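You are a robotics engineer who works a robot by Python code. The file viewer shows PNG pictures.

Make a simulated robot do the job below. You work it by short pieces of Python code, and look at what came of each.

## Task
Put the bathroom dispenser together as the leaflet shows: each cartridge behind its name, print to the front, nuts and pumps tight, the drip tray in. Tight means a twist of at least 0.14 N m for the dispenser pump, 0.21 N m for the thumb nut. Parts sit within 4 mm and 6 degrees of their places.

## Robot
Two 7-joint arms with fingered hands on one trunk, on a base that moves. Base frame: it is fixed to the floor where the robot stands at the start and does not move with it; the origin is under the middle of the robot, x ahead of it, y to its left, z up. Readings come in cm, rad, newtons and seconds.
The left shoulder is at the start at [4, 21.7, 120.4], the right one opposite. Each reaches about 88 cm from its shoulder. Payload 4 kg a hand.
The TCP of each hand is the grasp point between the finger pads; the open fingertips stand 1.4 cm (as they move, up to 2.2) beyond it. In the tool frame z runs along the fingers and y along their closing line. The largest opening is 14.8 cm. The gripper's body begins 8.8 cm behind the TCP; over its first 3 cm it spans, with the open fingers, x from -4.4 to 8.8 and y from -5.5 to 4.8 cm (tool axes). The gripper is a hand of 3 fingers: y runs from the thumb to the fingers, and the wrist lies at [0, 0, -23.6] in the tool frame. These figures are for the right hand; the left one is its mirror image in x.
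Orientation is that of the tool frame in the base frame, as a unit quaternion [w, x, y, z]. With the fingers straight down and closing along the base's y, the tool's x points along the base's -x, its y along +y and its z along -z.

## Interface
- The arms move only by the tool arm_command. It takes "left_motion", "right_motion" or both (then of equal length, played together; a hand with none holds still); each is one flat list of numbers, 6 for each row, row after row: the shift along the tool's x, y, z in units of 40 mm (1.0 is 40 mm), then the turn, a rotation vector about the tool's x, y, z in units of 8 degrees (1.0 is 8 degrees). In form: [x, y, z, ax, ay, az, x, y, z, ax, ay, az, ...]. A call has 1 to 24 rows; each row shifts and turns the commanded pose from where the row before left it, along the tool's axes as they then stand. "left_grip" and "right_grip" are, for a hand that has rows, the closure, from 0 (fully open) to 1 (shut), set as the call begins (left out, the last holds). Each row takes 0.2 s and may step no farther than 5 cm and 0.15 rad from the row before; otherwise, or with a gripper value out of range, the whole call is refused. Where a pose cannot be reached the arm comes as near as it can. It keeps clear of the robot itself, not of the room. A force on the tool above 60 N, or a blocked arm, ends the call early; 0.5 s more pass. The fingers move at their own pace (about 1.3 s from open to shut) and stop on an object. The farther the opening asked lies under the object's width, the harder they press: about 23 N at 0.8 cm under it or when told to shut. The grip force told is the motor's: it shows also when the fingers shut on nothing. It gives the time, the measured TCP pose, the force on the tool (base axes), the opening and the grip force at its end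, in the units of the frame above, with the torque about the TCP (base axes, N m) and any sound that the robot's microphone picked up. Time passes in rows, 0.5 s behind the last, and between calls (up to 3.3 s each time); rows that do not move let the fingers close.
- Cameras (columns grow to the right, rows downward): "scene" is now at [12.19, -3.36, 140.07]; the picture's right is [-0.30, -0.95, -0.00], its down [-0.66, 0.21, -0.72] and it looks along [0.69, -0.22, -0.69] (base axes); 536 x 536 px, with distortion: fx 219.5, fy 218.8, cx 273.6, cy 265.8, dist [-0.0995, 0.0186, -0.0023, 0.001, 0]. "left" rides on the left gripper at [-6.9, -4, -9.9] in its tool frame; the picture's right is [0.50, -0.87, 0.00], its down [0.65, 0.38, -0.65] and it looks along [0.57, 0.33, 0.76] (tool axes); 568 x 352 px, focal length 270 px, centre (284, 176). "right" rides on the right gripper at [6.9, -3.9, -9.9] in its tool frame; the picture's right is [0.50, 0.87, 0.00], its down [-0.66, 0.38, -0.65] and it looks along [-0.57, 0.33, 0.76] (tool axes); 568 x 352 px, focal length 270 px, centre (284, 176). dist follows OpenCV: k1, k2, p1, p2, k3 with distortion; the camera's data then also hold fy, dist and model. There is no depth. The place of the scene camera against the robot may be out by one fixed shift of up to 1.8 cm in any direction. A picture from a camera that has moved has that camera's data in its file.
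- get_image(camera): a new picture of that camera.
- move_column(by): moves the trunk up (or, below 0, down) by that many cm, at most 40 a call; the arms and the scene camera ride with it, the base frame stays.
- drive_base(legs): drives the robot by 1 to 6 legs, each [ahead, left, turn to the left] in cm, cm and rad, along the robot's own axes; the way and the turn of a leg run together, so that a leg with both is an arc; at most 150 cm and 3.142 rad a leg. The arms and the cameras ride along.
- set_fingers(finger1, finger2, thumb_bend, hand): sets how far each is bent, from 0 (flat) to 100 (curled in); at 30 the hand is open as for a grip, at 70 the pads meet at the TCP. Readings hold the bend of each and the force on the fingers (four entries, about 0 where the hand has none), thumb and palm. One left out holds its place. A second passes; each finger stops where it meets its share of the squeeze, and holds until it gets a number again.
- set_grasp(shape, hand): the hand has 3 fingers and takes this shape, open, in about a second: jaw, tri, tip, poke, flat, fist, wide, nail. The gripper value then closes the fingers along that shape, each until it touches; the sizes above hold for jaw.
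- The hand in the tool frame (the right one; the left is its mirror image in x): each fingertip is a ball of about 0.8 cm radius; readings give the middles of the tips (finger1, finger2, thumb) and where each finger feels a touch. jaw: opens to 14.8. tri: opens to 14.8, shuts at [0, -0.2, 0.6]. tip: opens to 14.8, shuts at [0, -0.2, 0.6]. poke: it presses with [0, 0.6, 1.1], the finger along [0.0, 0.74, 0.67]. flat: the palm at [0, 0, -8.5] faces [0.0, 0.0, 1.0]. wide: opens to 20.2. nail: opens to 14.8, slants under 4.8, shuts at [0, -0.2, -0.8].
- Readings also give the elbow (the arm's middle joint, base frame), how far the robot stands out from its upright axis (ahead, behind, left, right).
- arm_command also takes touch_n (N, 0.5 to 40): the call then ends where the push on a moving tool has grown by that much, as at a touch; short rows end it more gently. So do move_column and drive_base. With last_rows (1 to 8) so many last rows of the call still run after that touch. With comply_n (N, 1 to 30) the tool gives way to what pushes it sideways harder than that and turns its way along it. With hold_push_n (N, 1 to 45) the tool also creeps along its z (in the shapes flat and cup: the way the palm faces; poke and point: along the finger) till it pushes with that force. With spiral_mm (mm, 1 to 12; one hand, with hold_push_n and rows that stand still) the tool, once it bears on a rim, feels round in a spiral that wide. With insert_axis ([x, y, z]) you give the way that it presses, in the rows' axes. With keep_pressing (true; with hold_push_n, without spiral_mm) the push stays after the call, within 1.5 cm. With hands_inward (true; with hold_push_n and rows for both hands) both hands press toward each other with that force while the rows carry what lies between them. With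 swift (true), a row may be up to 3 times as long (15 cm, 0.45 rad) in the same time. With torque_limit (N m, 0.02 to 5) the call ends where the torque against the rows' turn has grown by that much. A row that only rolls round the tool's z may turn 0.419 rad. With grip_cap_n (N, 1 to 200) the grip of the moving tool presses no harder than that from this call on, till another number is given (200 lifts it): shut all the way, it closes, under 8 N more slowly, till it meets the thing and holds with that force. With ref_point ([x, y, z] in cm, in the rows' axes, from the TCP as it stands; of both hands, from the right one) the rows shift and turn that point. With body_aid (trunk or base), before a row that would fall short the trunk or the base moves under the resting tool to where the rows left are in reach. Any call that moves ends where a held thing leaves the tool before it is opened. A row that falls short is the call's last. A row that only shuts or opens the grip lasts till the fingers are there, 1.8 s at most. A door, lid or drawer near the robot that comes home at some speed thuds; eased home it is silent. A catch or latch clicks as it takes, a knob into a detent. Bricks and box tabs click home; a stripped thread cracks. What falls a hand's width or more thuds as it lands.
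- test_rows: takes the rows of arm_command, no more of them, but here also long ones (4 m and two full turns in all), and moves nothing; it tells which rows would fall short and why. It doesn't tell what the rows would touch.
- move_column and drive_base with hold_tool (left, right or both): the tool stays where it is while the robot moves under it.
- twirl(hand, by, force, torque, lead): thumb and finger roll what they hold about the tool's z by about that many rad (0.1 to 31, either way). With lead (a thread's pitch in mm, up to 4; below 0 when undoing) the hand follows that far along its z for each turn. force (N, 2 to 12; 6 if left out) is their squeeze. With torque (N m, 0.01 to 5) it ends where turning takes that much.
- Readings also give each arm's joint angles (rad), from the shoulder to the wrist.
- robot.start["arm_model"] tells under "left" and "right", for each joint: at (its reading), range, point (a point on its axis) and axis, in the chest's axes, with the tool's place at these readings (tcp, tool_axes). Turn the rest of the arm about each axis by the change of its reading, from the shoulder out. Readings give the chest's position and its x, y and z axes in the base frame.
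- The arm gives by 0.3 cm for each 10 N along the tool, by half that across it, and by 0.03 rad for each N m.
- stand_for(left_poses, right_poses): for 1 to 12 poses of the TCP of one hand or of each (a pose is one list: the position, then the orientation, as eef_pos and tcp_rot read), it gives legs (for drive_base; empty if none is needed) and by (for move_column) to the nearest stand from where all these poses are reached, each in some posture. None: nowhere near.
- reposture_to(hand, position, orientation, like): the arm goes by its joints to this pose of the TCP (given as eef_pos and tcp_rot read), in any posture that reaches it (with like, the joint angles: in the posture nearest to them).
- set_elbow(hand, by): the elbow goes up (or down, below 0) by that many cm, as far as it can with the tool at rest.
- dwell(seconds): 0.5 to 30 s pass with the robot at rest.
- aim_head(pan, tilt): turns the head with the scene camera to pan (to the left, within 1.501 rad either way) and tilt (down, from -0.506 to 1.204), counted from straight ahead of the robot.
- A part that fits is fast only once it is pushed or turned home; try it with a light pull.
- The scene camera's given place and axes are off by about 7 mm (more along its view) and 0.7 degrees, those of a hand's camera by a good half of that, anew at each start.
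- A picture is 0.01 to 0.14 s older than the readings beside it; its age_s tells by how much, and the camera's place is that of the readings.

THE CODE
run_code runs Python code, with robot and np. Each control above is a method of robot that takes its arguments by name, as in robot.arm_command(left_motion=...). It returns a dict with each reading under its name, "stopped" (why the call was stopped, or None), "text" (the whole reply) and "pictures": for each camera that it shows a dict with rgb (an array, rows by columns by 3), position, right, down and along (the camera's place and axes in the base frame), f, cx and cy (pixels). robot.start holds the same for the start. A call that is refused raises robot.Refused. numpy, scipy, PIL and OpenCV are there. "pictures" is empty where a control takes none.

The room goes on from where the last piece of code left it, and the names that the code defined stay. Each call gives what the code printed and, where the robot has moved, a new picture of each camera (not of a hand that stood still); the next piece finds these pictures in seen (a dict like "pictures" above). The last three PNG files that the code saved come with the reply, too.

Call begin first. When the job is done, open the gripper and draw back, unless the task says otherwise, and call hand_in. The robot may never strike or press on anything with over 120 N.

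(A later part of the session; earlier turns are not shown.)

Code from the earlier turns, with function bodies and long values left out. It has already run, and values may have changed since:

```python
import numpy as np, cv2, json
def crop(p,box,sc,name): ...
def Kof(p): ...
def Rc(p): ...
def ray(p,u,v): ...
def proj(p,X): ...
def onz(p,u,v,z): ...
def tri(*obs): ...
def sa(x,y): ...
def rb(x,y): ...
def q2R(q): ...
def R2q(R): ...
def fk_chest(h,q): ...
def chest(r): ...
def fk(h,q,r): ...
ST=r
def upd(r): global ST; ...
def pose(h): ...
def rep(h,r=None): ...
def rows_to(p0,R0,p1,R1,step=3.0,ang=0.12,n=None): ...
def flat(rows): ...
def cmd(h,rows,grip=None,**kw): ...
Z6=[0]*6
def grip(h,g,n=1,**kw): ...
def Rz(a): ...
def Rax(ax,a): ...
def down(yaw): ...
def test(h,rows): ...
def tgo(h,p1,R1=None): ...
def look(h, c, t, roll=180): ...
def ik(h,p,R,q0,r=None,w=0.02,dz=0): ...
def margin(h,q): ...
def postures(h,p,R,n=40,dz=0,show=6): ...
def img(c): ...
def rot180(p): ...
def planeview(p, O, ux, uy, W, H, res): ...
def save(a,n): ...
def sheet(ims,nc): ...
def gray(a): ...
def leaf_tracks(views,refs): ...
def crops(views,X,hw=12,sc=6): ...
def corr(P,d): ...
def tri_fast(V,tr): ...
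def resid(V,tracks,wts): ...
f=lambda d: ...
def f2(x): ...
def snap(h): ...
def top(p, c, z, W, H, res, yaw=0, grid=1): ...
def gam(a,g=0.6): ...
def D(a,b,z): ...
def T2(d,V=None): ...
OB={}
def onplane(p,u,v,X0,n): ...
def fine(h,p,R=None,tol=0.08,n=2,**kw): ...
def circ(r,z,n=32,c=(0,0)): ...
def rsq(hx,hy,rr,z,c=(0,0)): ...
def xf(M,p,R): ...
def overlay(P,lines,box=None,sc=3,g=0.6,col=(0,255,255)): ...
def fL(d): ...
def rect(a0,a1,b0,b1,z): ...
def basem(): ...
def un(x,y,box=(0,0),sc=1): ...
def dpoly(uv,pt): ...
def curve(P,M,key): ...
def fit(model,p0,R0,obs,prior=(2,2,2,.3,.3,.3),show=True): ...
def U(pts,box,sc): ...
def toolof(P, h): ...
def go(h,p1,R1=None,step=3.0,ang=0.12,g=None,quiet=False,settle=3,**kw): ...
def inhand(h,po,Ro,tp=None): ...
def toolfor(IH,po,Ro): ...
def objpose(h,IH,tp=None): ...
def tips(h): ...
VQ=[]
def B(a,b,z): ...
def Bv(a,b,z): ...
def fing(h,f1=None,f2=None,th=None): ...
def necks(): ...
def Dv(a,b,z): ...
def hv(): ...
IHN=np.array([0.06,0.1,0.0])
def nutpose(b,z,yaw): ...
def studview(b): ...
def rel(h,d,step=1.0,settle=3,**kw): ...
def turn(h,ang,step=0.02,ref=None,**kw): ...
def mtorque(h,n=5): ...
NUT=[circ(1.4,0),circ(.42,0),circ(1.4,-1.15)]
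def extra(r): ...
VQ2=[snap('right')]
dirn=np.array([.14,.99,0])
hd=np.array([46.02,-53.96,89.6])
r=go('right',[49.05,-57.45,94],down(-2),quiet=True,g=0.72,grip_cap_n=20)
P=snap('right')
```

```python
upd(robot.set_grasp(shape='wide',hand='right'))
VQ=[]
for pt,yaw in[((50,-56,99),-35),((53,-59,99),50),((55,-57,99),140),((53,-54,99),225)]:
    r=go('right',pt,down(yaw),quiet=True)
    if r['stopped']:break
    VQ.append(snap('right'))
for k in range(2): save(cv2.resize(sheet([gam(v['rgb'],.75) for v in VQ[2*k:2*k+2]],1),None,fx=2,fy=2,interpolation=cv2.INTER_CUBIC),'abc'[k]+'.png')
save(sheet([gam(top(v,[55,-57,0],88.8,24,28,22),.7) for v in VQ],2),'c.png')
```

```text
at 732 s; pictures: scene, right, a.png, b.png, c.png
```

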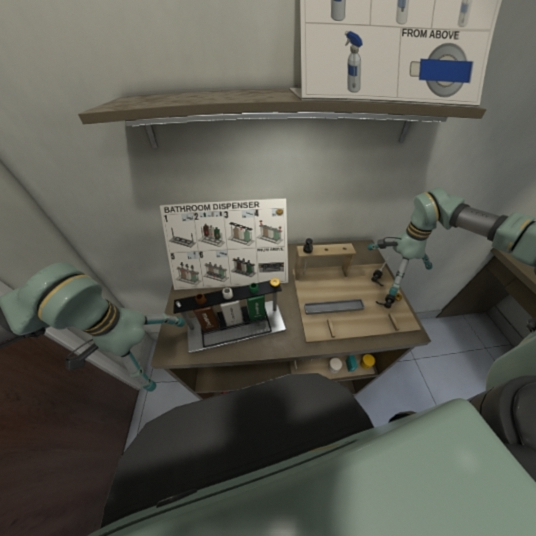

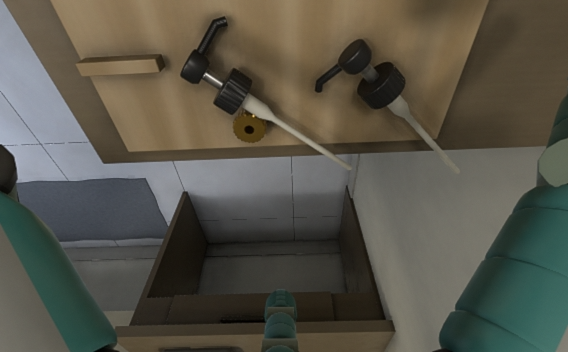

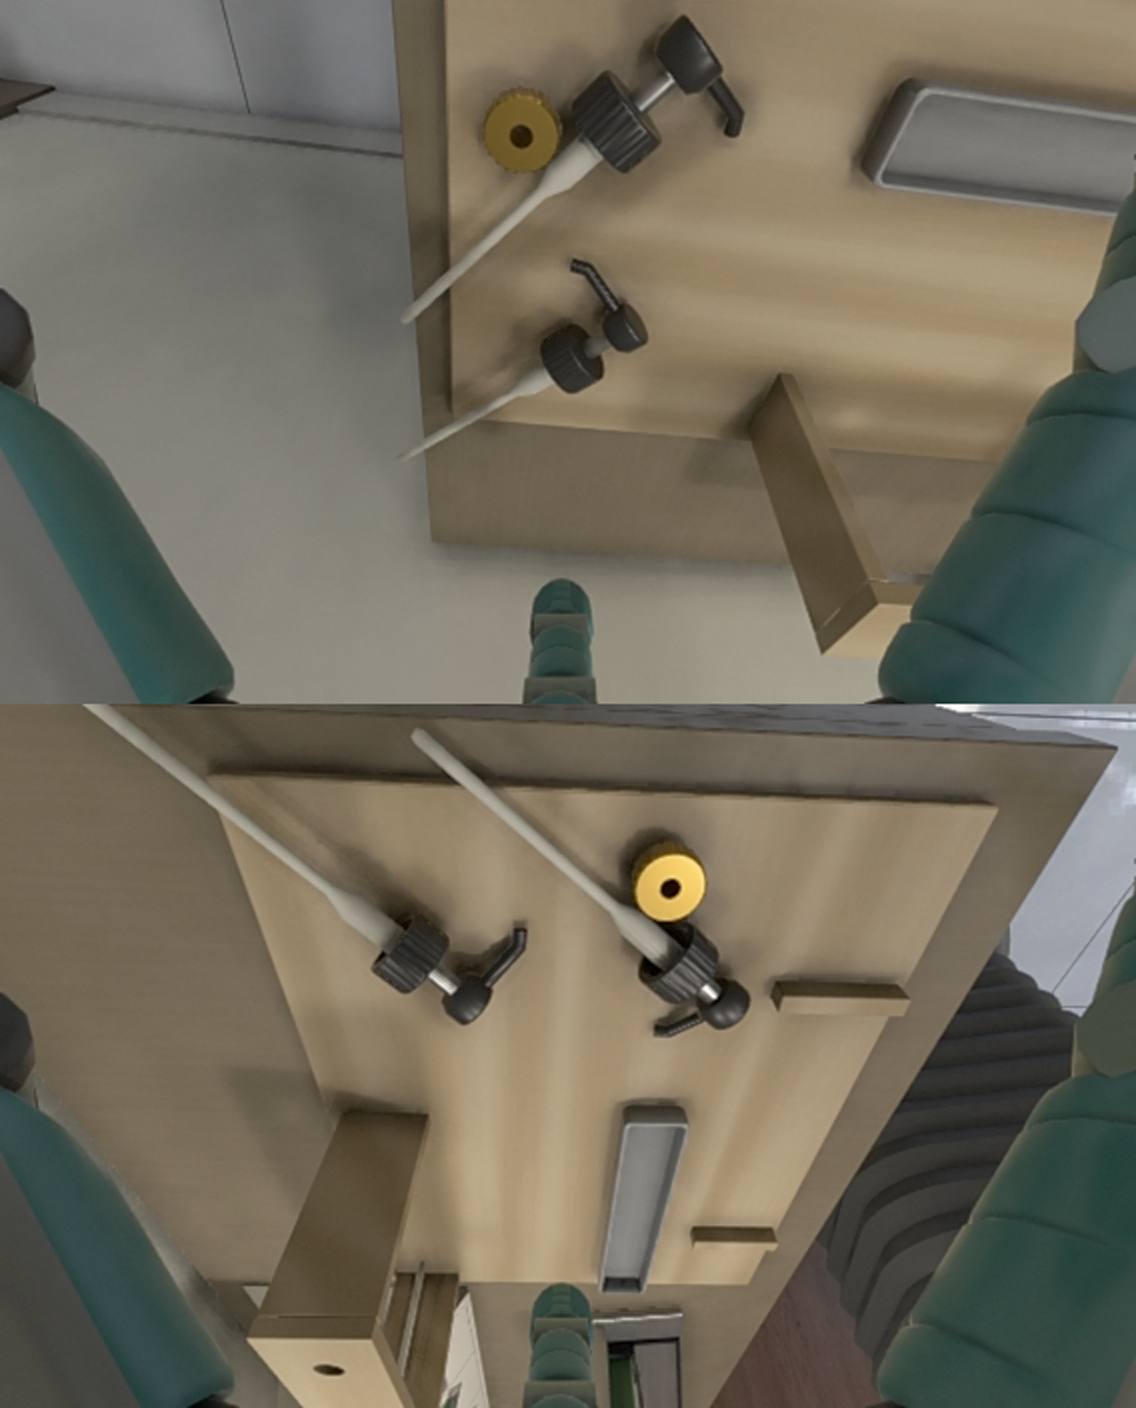

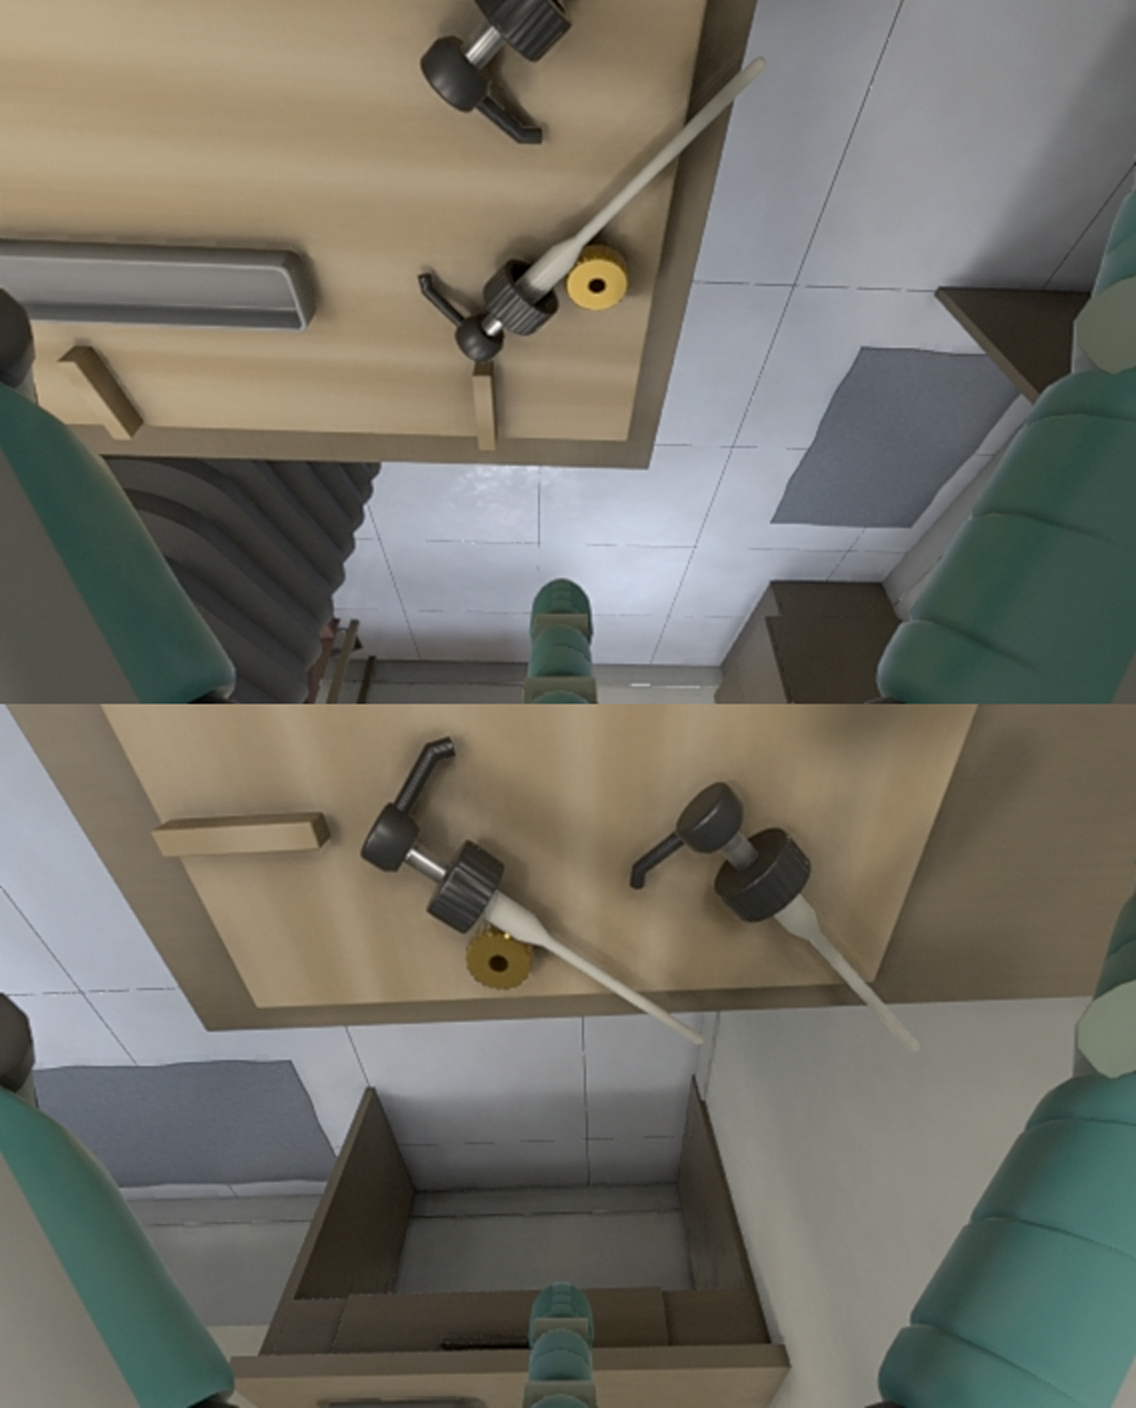

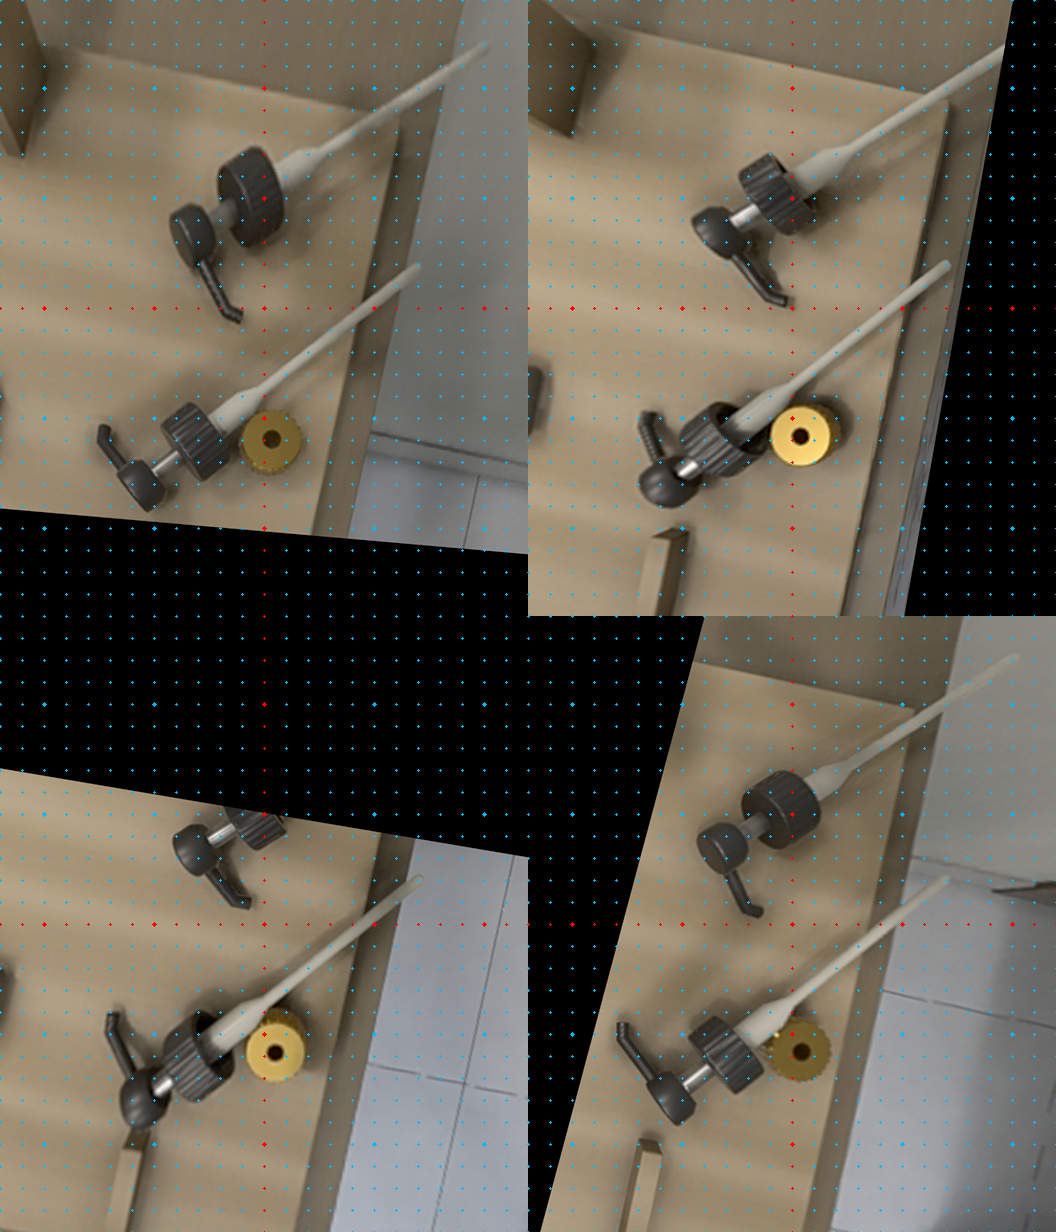

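```python
for n,d in {'Acol':{0:(617,121),1:(680,964),2:(521,298),3:(466,886)},'Ahead':{0:(688,54),1:(725,1004),2:(479,338),3:(389,836)},'Atip':{0:(406,320),1:(417,736),2:(762,62),3:(701,1042)},
'Bcol':{0:(572,359),1:(410,953),2:(523,15),3:(762,874)},'Bhead':{0:(626,329),1:(467,1000),2:(453,73),3:(710,818)},'nut2':{0:(521,137),1:(670,888),2:(597,286),3:(498,963)}}.items():
    OB[n],e=T2(d,VQ);print(n,OB[n],e)
ax=OB['Atip']-OB['Acol'];ax[2]=0;ax/=np.linalg.norm(ax);dirn=np.array([-ax[1],ax[0],0]);print(ax,dirn)
yaw=np.degrees(np.arctan2(dirn[1],dirn[0]))-90;print(yaw)
r=go('right',[48,-55,99],down(90),quiet=True)
upd(robot.set_grasp(shape='poke',hand='right'))
c=OB['Acol'].copy();c[2]=89.3
r=go('right',c-3.1*dirn+[0,0,3],down(yaw),quiet=True)
r=go('right',c-3.1*dirn,down(yaw),step=0.3,touch_n=3)
r=rel('right',dirn*3.0,step=0.15,touch_n=3)
r=rel('right',-dirn*0.7+[0,0,0.2],step=0.3,settle=0)
r=rel('right',[0,0,6],step=1)
upd(robot.set_grasp(shape='tip',hand='right'))
P=snap('right')
save(gam(top(P,[53,-56,0],88.87,20,20,40),.7),'a.png')
```

```text
Acol [ 48.94 -53.93  88.62] [0.11 0.1  0.11 0.16]
Ahead [ 46.97 -51.45  88.62] [0.07 0.09 0.07 0.11]
Atip [ 57.04 -64.06  88.7 ] [0.15 0.06 0.12 0.1 ]
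Bcol [ 59.98 -56.45  88.85] [0.08 0.1  0.3  0.24]
Bhead [ 58.44 -53.77  88.73] [0.1  0.06 0.08 0.07]
nut2 [ 49.12 -57.44  88.76] [0.09 0.05 0.1  0.05]
[ 0.62 -0.78  0.  ] [0.78 0.62 0.  ]
-51.36381574176491
right at [ 46.69 -55.82  89.41] err [0.17 0.04 0.11] ang 0.3 F [0.8, -0.4, 0.4] w 0.01 q [1.019, 1.4, -1.449, 1.566, -2.054, 1.349, 2.269] el [20.88, -57.35, 124.99] stop None
right at [ 48.87 -53.84  89.21] moved [ 2.18  1.98 -0.2 ] F [0.1, -0.2, -0.2] T [0.03, 0.0, 0.02] stop None
right at [ 48.53 -54.38  89.59] moved [-0.34 -0.54  0.38] F [-1.2, -0.4, 0.3] T [0.02, -0.01, 0.01] stop None
right at [ 48.43 -54.41  95.65] moved [-0.1  -0.03  6.06] F [-0.3, 0.0, 0.5] T [0.0, -0.02, 0.04] stop None
at 755 s; pictures: scene, right, a.png
```

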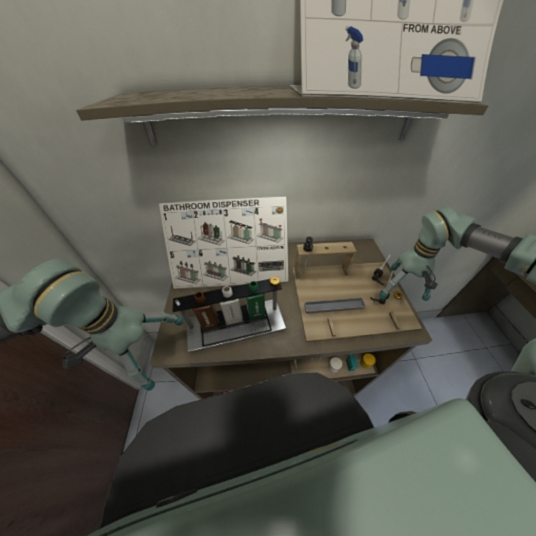

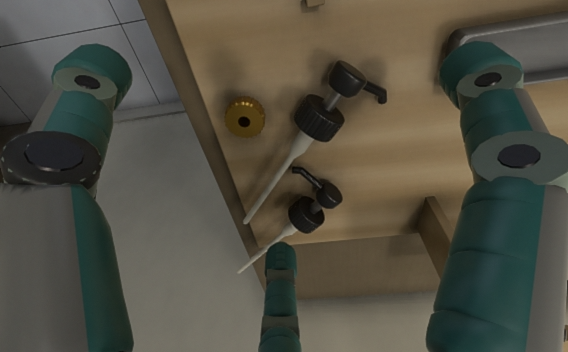

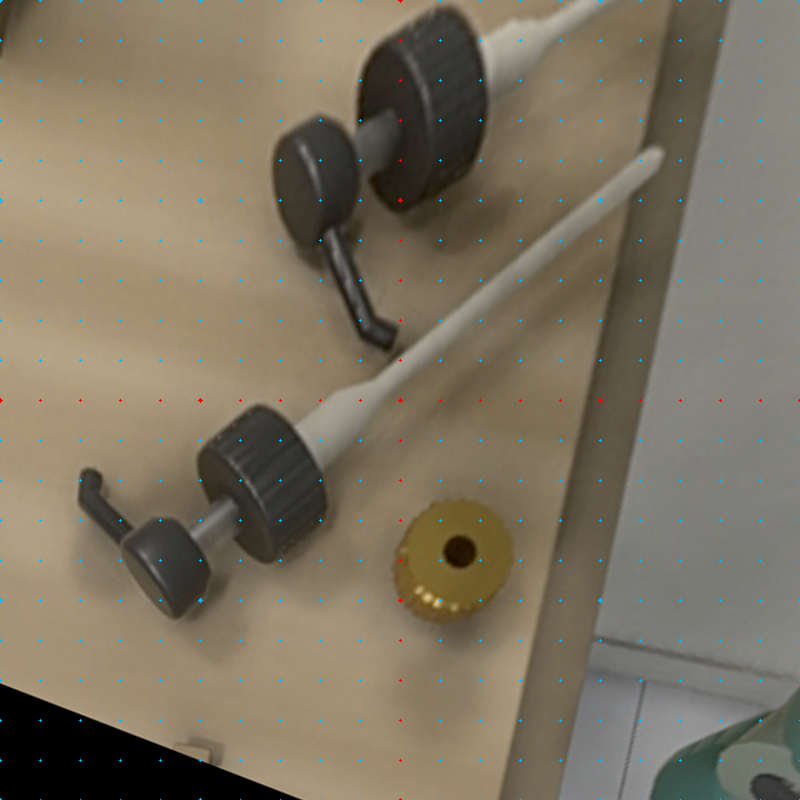

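```python
R=down(-20);N2=np.array([49.15,-57.46,0])-R@IHN
r=go('right',N2+[0,0,93],R,quiet=True,g=0.77,grip_cap_n=20)
r=go('right',N2+[0,0,90.3],R,step=0.6,touch_n=3)
P=snap('right');c=toolof(P,'right')[0]+R@IHN;a=gam(top(P,c,88.8,8,8,60),.7)
save(a,'b.png')
r=go('right',N2+[0,0,88.9],R,step=0.3,touch_n=3);tips('right')
if not r['stopped']:
    grip('right',1.0,grip_cap_n=5);tips('right')
    grip('right',1.0,n=4,grip_cap_n=10);tips('right');print(ST.get('right_touch'))
    r=rel('right',[0,0,4],step=0.6,touch_n=6);tips('right');print(ST.get('right_touch'))
P=snap('right');tp=toolof(P,'right')
save(overlay(P,xf(NUT,tp[0]+tp[1]@IHN,np.eye(3)),(214,100,354,230),7),'a.png')
```

```text
right at [ 48.96 -57.71  90.32] err [-0.21 -0.14  0.02] ang 0.2 F [-0.7, -0.3, -0.7] w 3.51 q [1.059, 1.358, -1.408, 1.443, -2.053, 1.44, 1.595] el [22.16, -56.75, 123.94] stop None
right at [ 49.21 -57.48  88.88] err [ 0.04  0.09 -0.02] ang 0.2 F [-0.3, 0.2, 0.8] w 3.51 q [1.031, 1.335, -1.41, 1.415, -2.042, 1.403, 1.604] el [22.82, -56.31, 123.18] stop None
tips r [2.48 2.38 2.51] z [0.6  0.56 0.65] ff [0.0, 0.0, 0.0, 0.0, 0.0, 0.1] w 3.51 F [-0.3, 0.2, 0.8]
tips r [2.03 1.9  2.  ] z [0.61 0.6  0.61] ff [2.9, 2.6, 0.0, 0.0, 2.9, 0.0] w 2.45 F [0.1, 0.2, 0.0]
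tips r [1.96 1.79 1.94] z [0.47 0.48 0.49] ff [5.9, 5.8, 0.1, 0.0, 5.9, 0.0] w 2.52 F [-0.5, -0.4, -0.2]
[[1.24, 0.75, 0.57], [-1.12, 0.58, 0.53], [-0.07, -1.35, 0.51]]
right at [ 49.38 -57.44  92.78] moved [0.16 0.03 3.91] F [0.2, 0.1, -0.3] T [0.0, 0.04, 0.0] stop None
tips r [1.85 1.79 1.86] z [0.41 0.48 0.7 ] ff [8.1, 8.1, 0.0, 0.1, 8.4, 0.1] w 2.37 F [0.2, 0.1, -0.3]
[[1.11, 0.89, 0.45], [-1.08, 0.57, 0.53], [-0.12, -1.4, 0.67]]
at 765 s; pictures: scene, right, b.png, a.png
```

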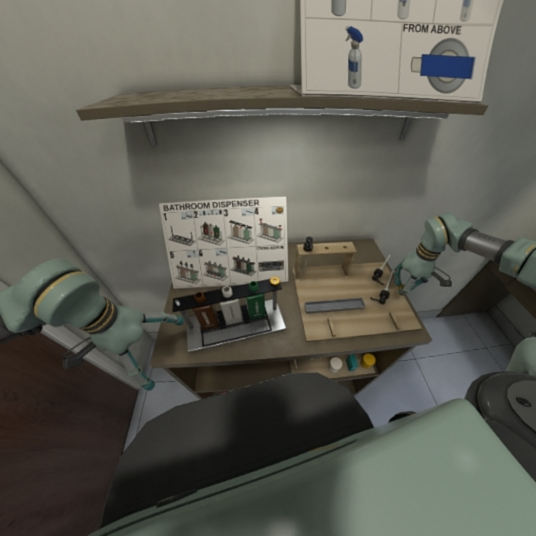

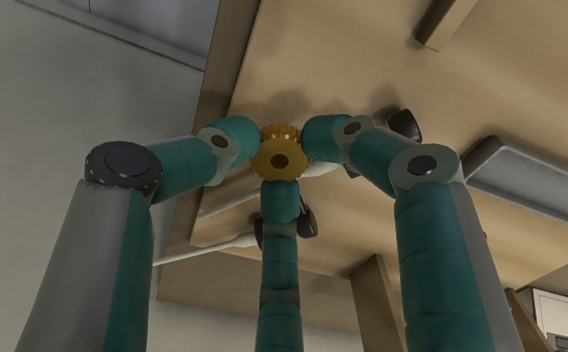

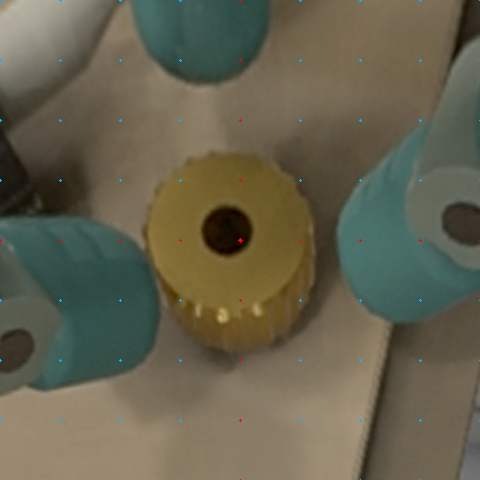

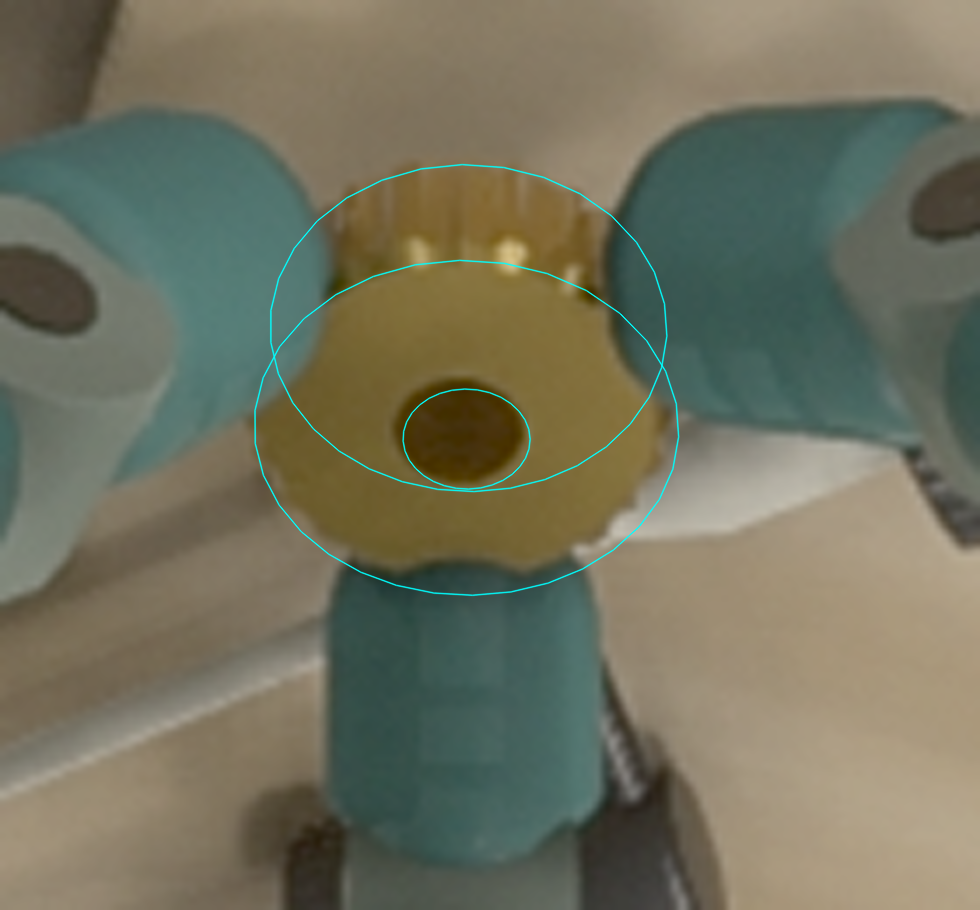

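```python
pL5,RL5=look('left',np.array([39,33,110.]),[56,9,86],180);print(pL5)
r=go('left',pL5,RL5)
r=go('right',[49,-55,109],down(0),quiet=True)
p,R=nutpose(13.5,109,58);r=go('right',p,R)
p,R=nutpose(13.5,106,58);r=go('right',p,R,step=0.7);tips('right')
P,a=studview(13.5);save(a,'a.png')
PL_=snap('left');save(overlay(PL_,necks(),(260,220,400,340),7,g=.5),'b.png')
```

```text
[ 44.45  25.35 101.66]
left at [ 44.56  25.59 101.63] err [ 0.11  0.24 -0.03] ang 0.4 F [0.1, 0.9, -0.3] w 14.78 q [1.129, 1.147, -1.183, 2.403, -2.337, 1.848, 1.765] el [29.62, 53.77, 122.02] stop None
right at [ 58.09  12.16 108.89] err [-0.43  0.13 -0.11] ang 0.2 F [-0.5, -0.5, -1.8] w 2.48 q [1.595, -0.119, -1.473, 1.243, -2.274, 2.054, 1.223] el [48.73, -14.4, 130.21] stop None
right at [ 58.56  11.86 105.92] err [ 0.04 -0.17 -0.08] ang 0.4 F [-0.8, -0.1, -0.8] w 2.48 q [1.541, -0.113, -1.494, 1.234, -2.293, 2.007, 1.234] el [48.87, -14.51, 128.05] stop None
tips r [2.03 1.88 2.01] z [0.43 0.49 0.58] ff [5.3, 6.4, 0.0, 0.0, 5.9, 0.0] w 2.48 F [-0.8, -0.1, -0.8]
nut [ 58.5   12.01 105.92] stud [ 58.41  12.03 101.8 ]
at 778 s; pictures: scene, right, left, a.png, b.png
```

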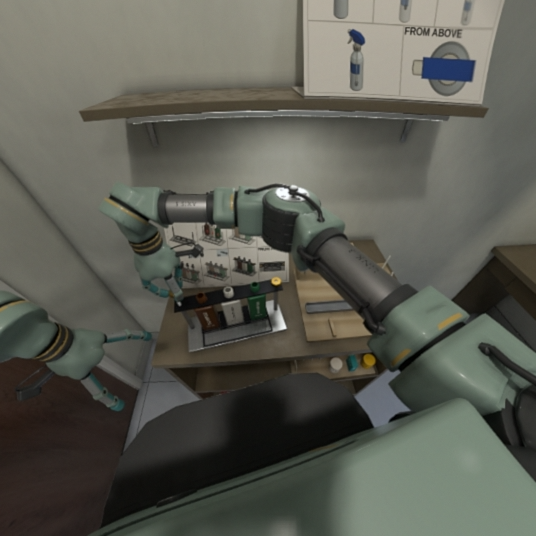

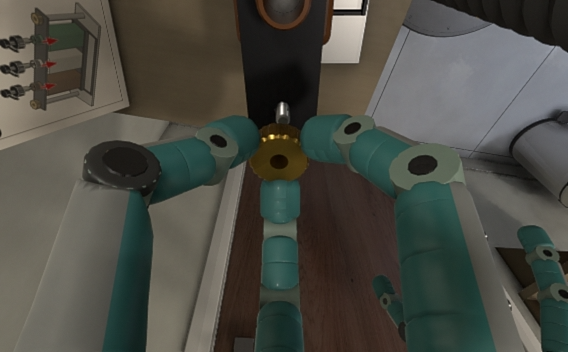

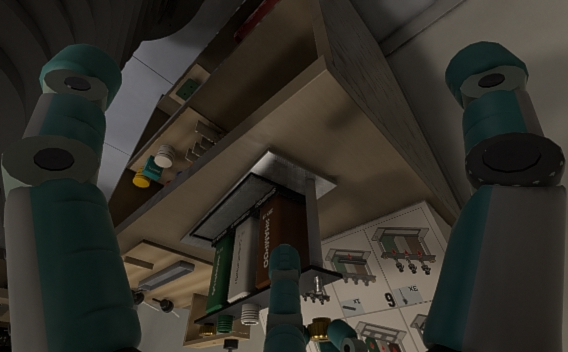

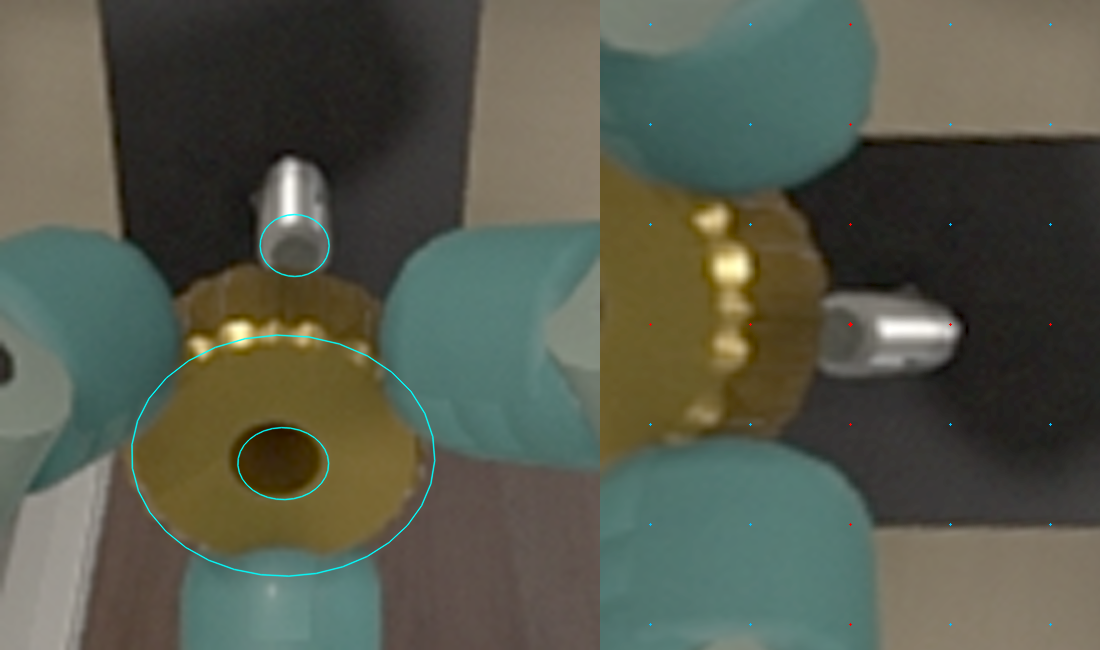

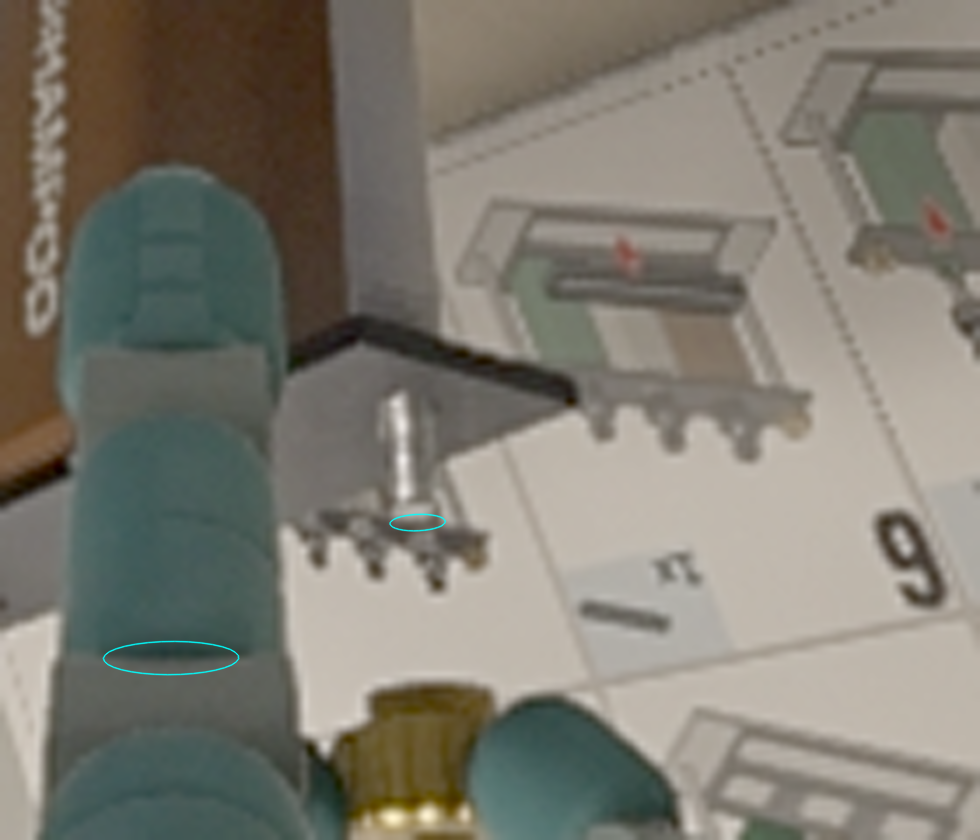

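```python
r=rel('right',[-0.17,0.02,-1.3],step=0.3)
P,a=studview(13.5);save(a,'a.png')
r=rel('right',[0,0,-2.8],step=0.12,touch_n=2.5,settle=0);tips('right')
P,a=studview(13.5);save(a,'b.png')
PL_=snap('left');save(overlay(PL_,[],(280,240,380,340),7,g=.5),'c.png')
```

```text
right at [ 58.48  11.98 104.5 ] moved [-0.08  0.12 -1.42] F [-0.5, -0.2, -1.4] T [0.0, 0.03, -0.02] stop None
nut [ 58.34  11.9  104.68] stud [ 58.41  12.03 101.8 ]
right at [ 58.42  12.01 102.39] moved [-0.06  0.03 -2.11] F [-0.2, 0.9, -0.4] T [0.02, -0.01, 0.0] stop stopped in row 20 (right hand): the force on the tool changed by as much as was asked; the commanded pose now lies on the row's line, as far along as the tool got
  > stopped in row 20 (right hand): the force on the tool changed by as much as was asked; the commanded pose now lies on the row's line, as far along as the tool got
tips r [1.91 1.92 1.91] z [0.61 0.62 0.51] ff [4.7, 6.4, 0.1, 0.0, 6.0, 0.1] w 2.44 F [-0.2, 0.9, -0.4]
nut [ 58.3   11.96 102.57] stud [ 58.41  12.03 101.8 ]
at 784 s; pictures: scene, right, a.png, b.png, c.png
```

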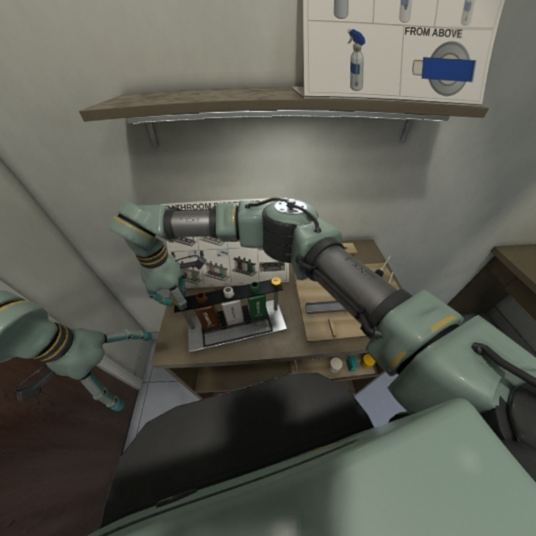

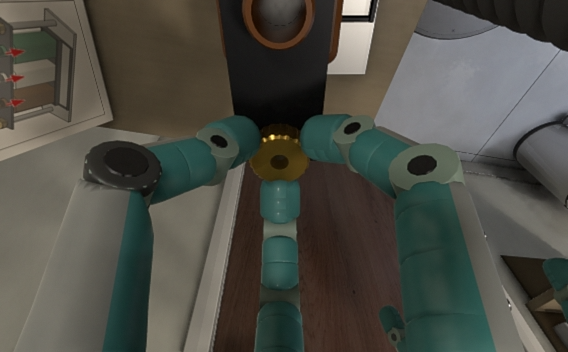

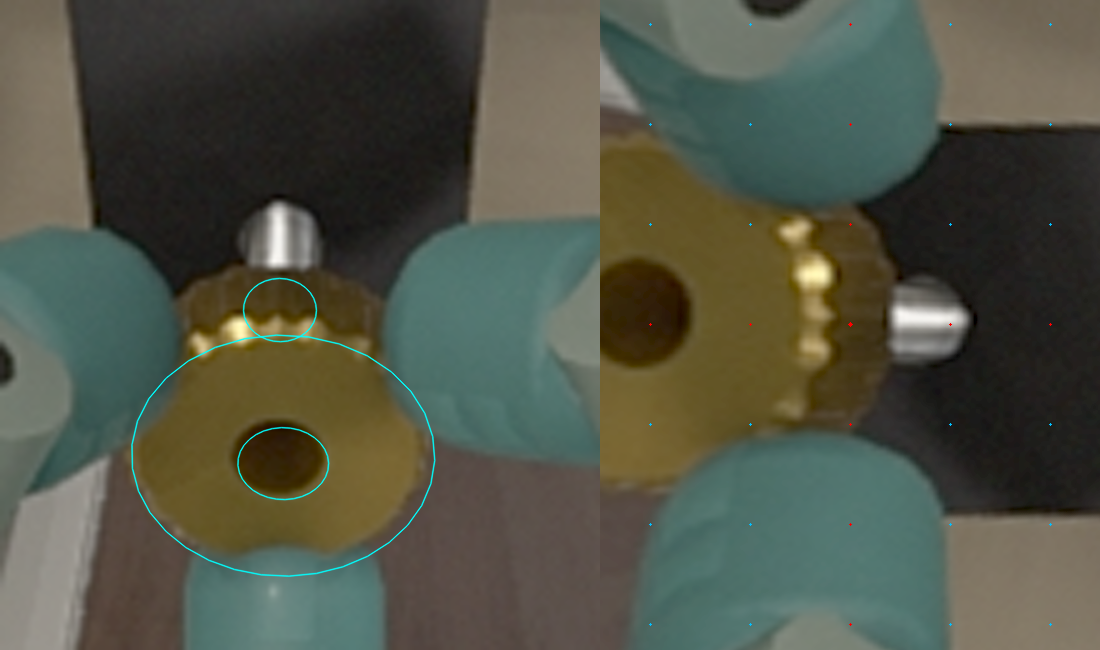

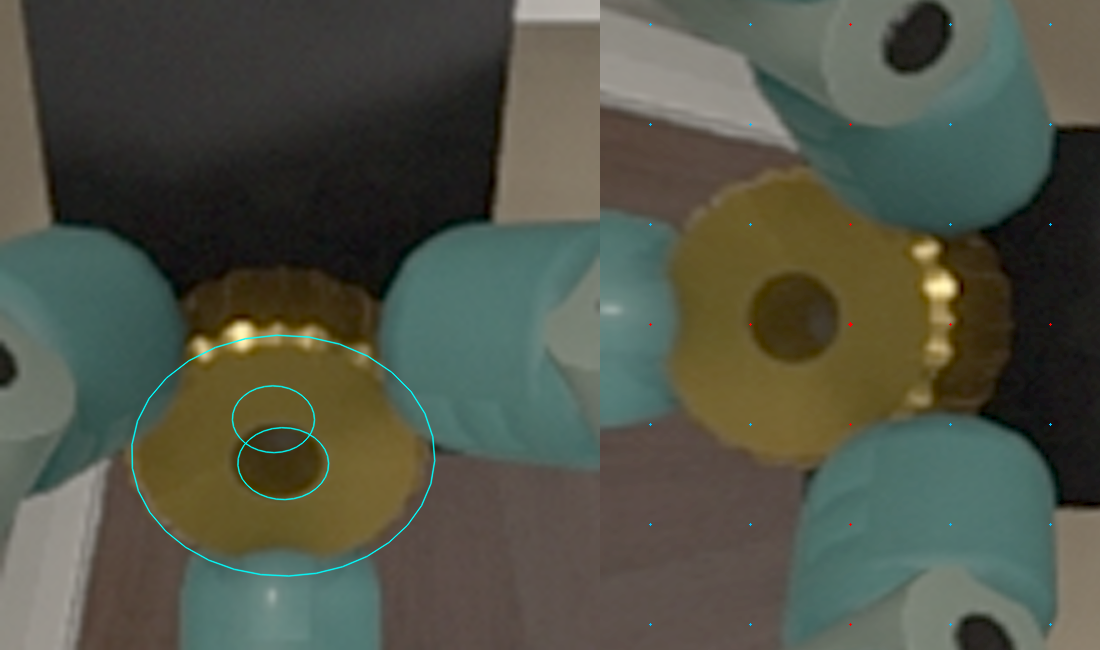

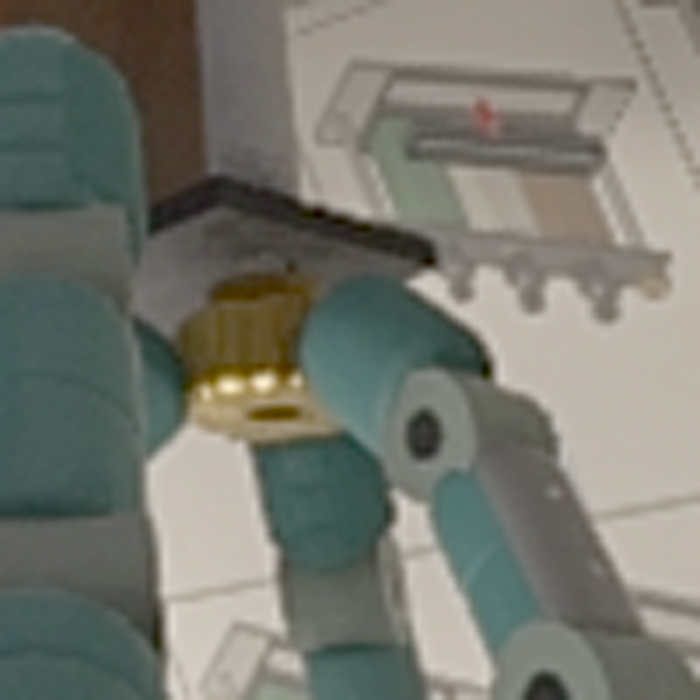

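```python
r=cmd('right',[Z6]*6,hold_push_n=4,grip_cap_n=20);rep('right');extra(r)
ims=[]
for k in range(4):
    r=upd(robot.twirl(hand='right',by=6.3 if k==0 else 12.6,force=7,torque=0.15,lead=1.25));rep('right');extra(r)
    P,a=studview(13.5);ims.append(a[:,600:])
    if r['stopped'] or r.get('fingers rolled',0)<6: break
save(np.hstack(ims),'b.png')
PL_=snap('left');save(overlay(PL_,[],(280,240,380,340),7,g=.5),'c.png')
```

```text
right t 785.3 pos [58.47, 11.99, 102.45] q [-0.001, -0.486, 0.874, -0.002] F [0.5, 0.1, 3.5] T [0.03, 0.0, 0.0] w 2.44 gf 20.4 ff [15.8, 19.1, 0.1, 0.1, 17.3, 0.0] stop: None
right t 813.4 pos [58.43, 12.09, 102.27] q [-0.003, -0.481, 0.877, -0.006] F [-0.5, -0.4, 0.0] T [0.01, 0.03, -0.01] w 3.48 gf 0.0 ff [0.0, 0.1, 0.0, 0.0, 0.0, 0.1] stop: None
  > fingers rolled: 6.301
  > strokes: 4
nut [ 58.37  12.07 102.24] stud [ 58.41  12.03 101.8 ]
right t 862.8 pos [58.44, 12.04, 101.86] q [-0.003, -0.467, 0.884, -0.006] F [-0.2, 0.0, -0.2] T [-0.01, -0.03, -0.03] w 3.38 gf 0.0 ff [0.0, 0.0, 0.0, 0.0, 0.0, 0.0] stop: None
  > fingers rolled: 12.601
  > strokes: 6
nut [ 58.25  12.18 101.9 ] stud [ 58.41  12.03 101.8 ]
right t 887.5 pos [58.37, 12.01, 101.78] q [0.008, 0.967, -0.254, 0.003] F [0.1, 0.4, -0.2] T [0.02, -0.01, 0.01] w 3.32 gf 0.0 ff [0.1, 0.0, 0.0, 0.1, 0.0, 0.0] stop: the twist at the wrist rose to the torque asked for
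  > fingers rolled: 2.025
  > strokes: 3
nut [ 58.4   11.91 101.82] stud [ 58.41  12.03 101.8 ]
at 888 s; pictures: scene, right, b.png, c.png
```

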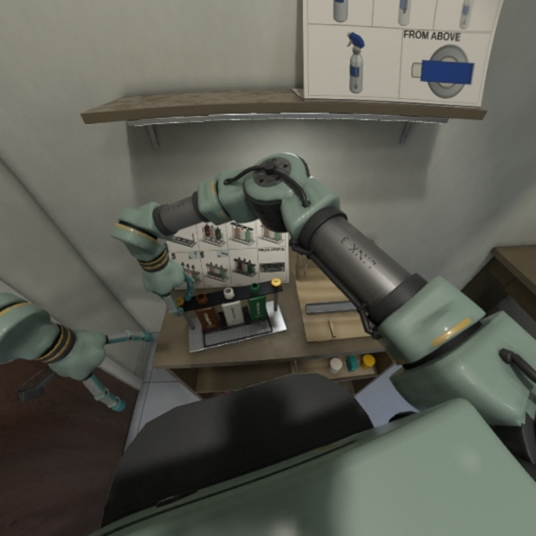

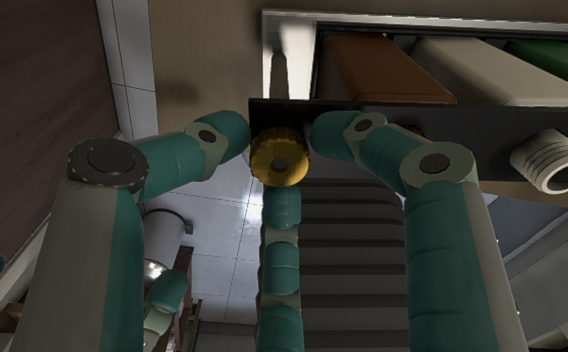

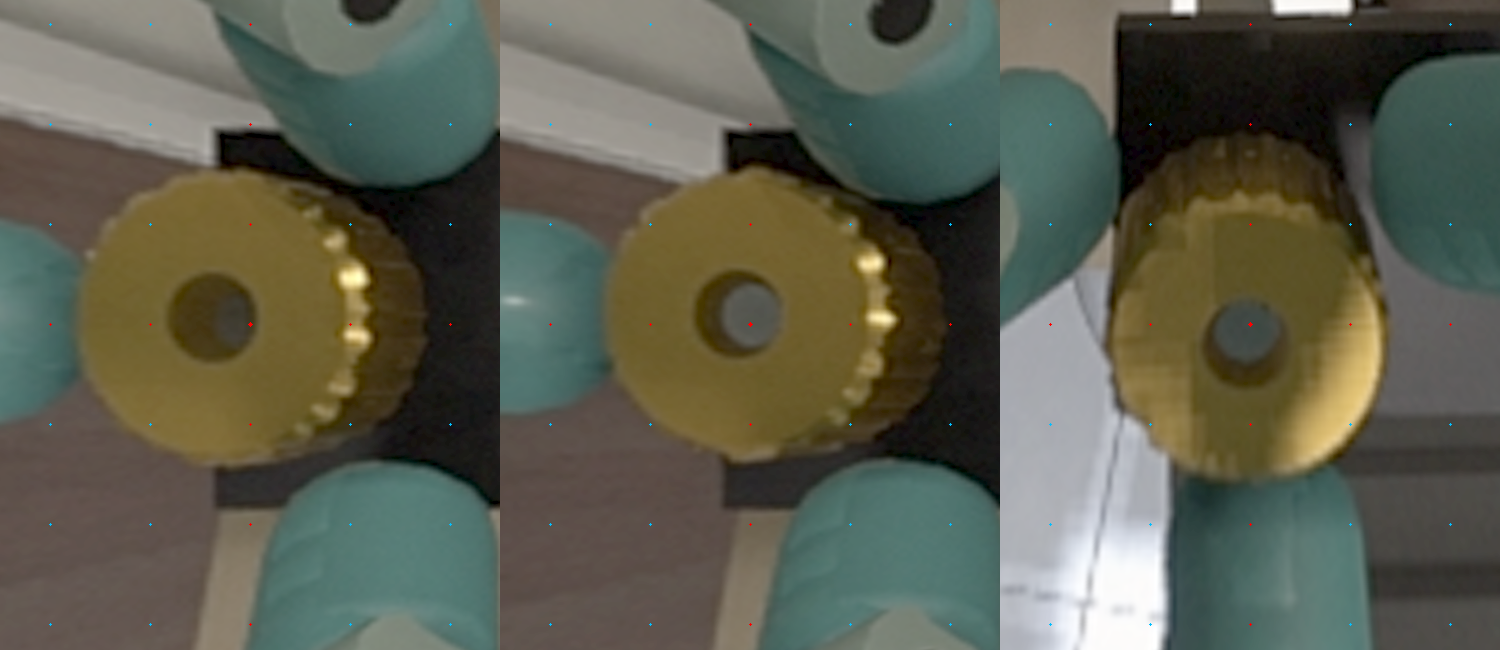

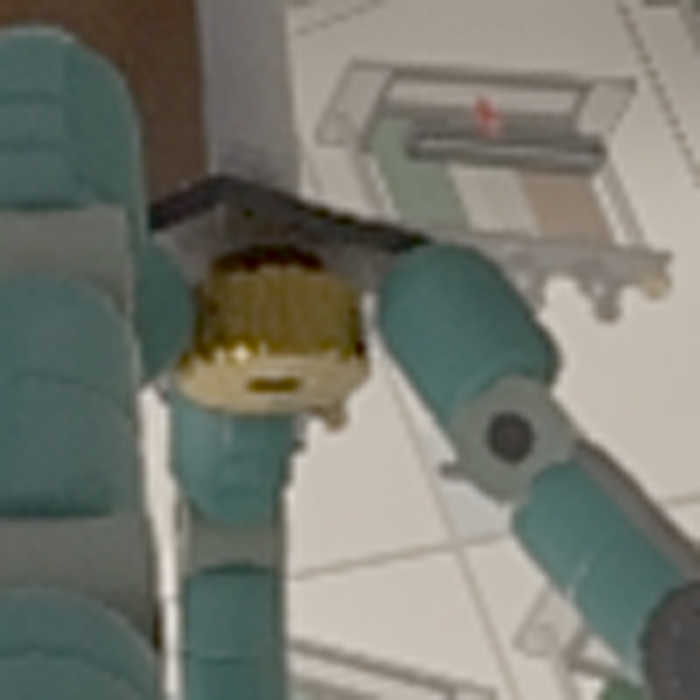

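```python
p,R=nutpose(13.5,101.9,192);r=go('right',p,R,step=0.3,touch_n=4,g=0.77,grip_cap_n=20)
grip('right',1.0,grip_cap_n=6);tips('right')
grip('right',1.0,n=5,grip_cap_n=22);tips('right')
mtorque('right',3)
for k in range(8):
    r=turn('right',0.12,0.015,ref=IHN,torque_limit=0.3)
    T=mtorque('right',3)
    if T[2]>0.28 or r['stopped']:break
P,b=studview(13.5);save(b,'b.png')
```

```text
right at [ 58.35  12.12 101.83] err [ 0.02 -0.   -0.07] ang 0.3 F [0.8, 0.5, -0.8] w 3.47 q [1.737, -0.164, -1.974, 1.232, -1.676, 1.45, -0.892] el [48.11, -12.97, 134.14] stop None
tips r [2.03 1.96 1.82] z [0.59 0.56 0.45] ff [4.0, 4.3, 0.0, 0.1, 3.0, 0.0] w 2.36 F [-0.5, -0.1, 0.5]
tips r [1.88 1.78 1.65] z [0.6  0.53 0.55] ff [15.7, 14.5, 0.0, 0.0, 14.0, 0.0] w 2.26 F [-1.7, 0.8, 0.2]
mean T [-0.01, -0.017, -0.053] F [-1.58  0.39  0.11]
turned 0.116 T [-0.02, -0.08, 0.02] F [-2.6, -0.4, 0.3] ff [23.5, 17.4, 0.0, 0.1, 20.3, 0.1] z 101.84 stop None
mean T [-0.037, -0.017, 0.097] F [-3.17 -0.56 -0.02]
turned 0.114 T [-0.03, -0.03, 0.24] F [-3.1, 1.1, 0.9] ff [24.4, 15.7, 0.0, 0.0, 22.4, 0.0] z 101.84 stop None
mean T [-0.013, 0.023, 0.273] F [-2.39  0.6   0.06]
turned 0.116 T [-0.01, 0.02, 0.35] F [-1.9, 2.4, -0.3] ff [22.7, 16.1, 0.0, 0.1, 21.1, 0.1] z 101.86 stop None
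mean T [-0.013, 0.003, 0.337] F [-2.24  1.81 -0.06]
nut [ 58.34  12.09 101.76] stud [ 58.41  12.03 101.8 ]
at 905 s; pictures: scene, right, b.png
```

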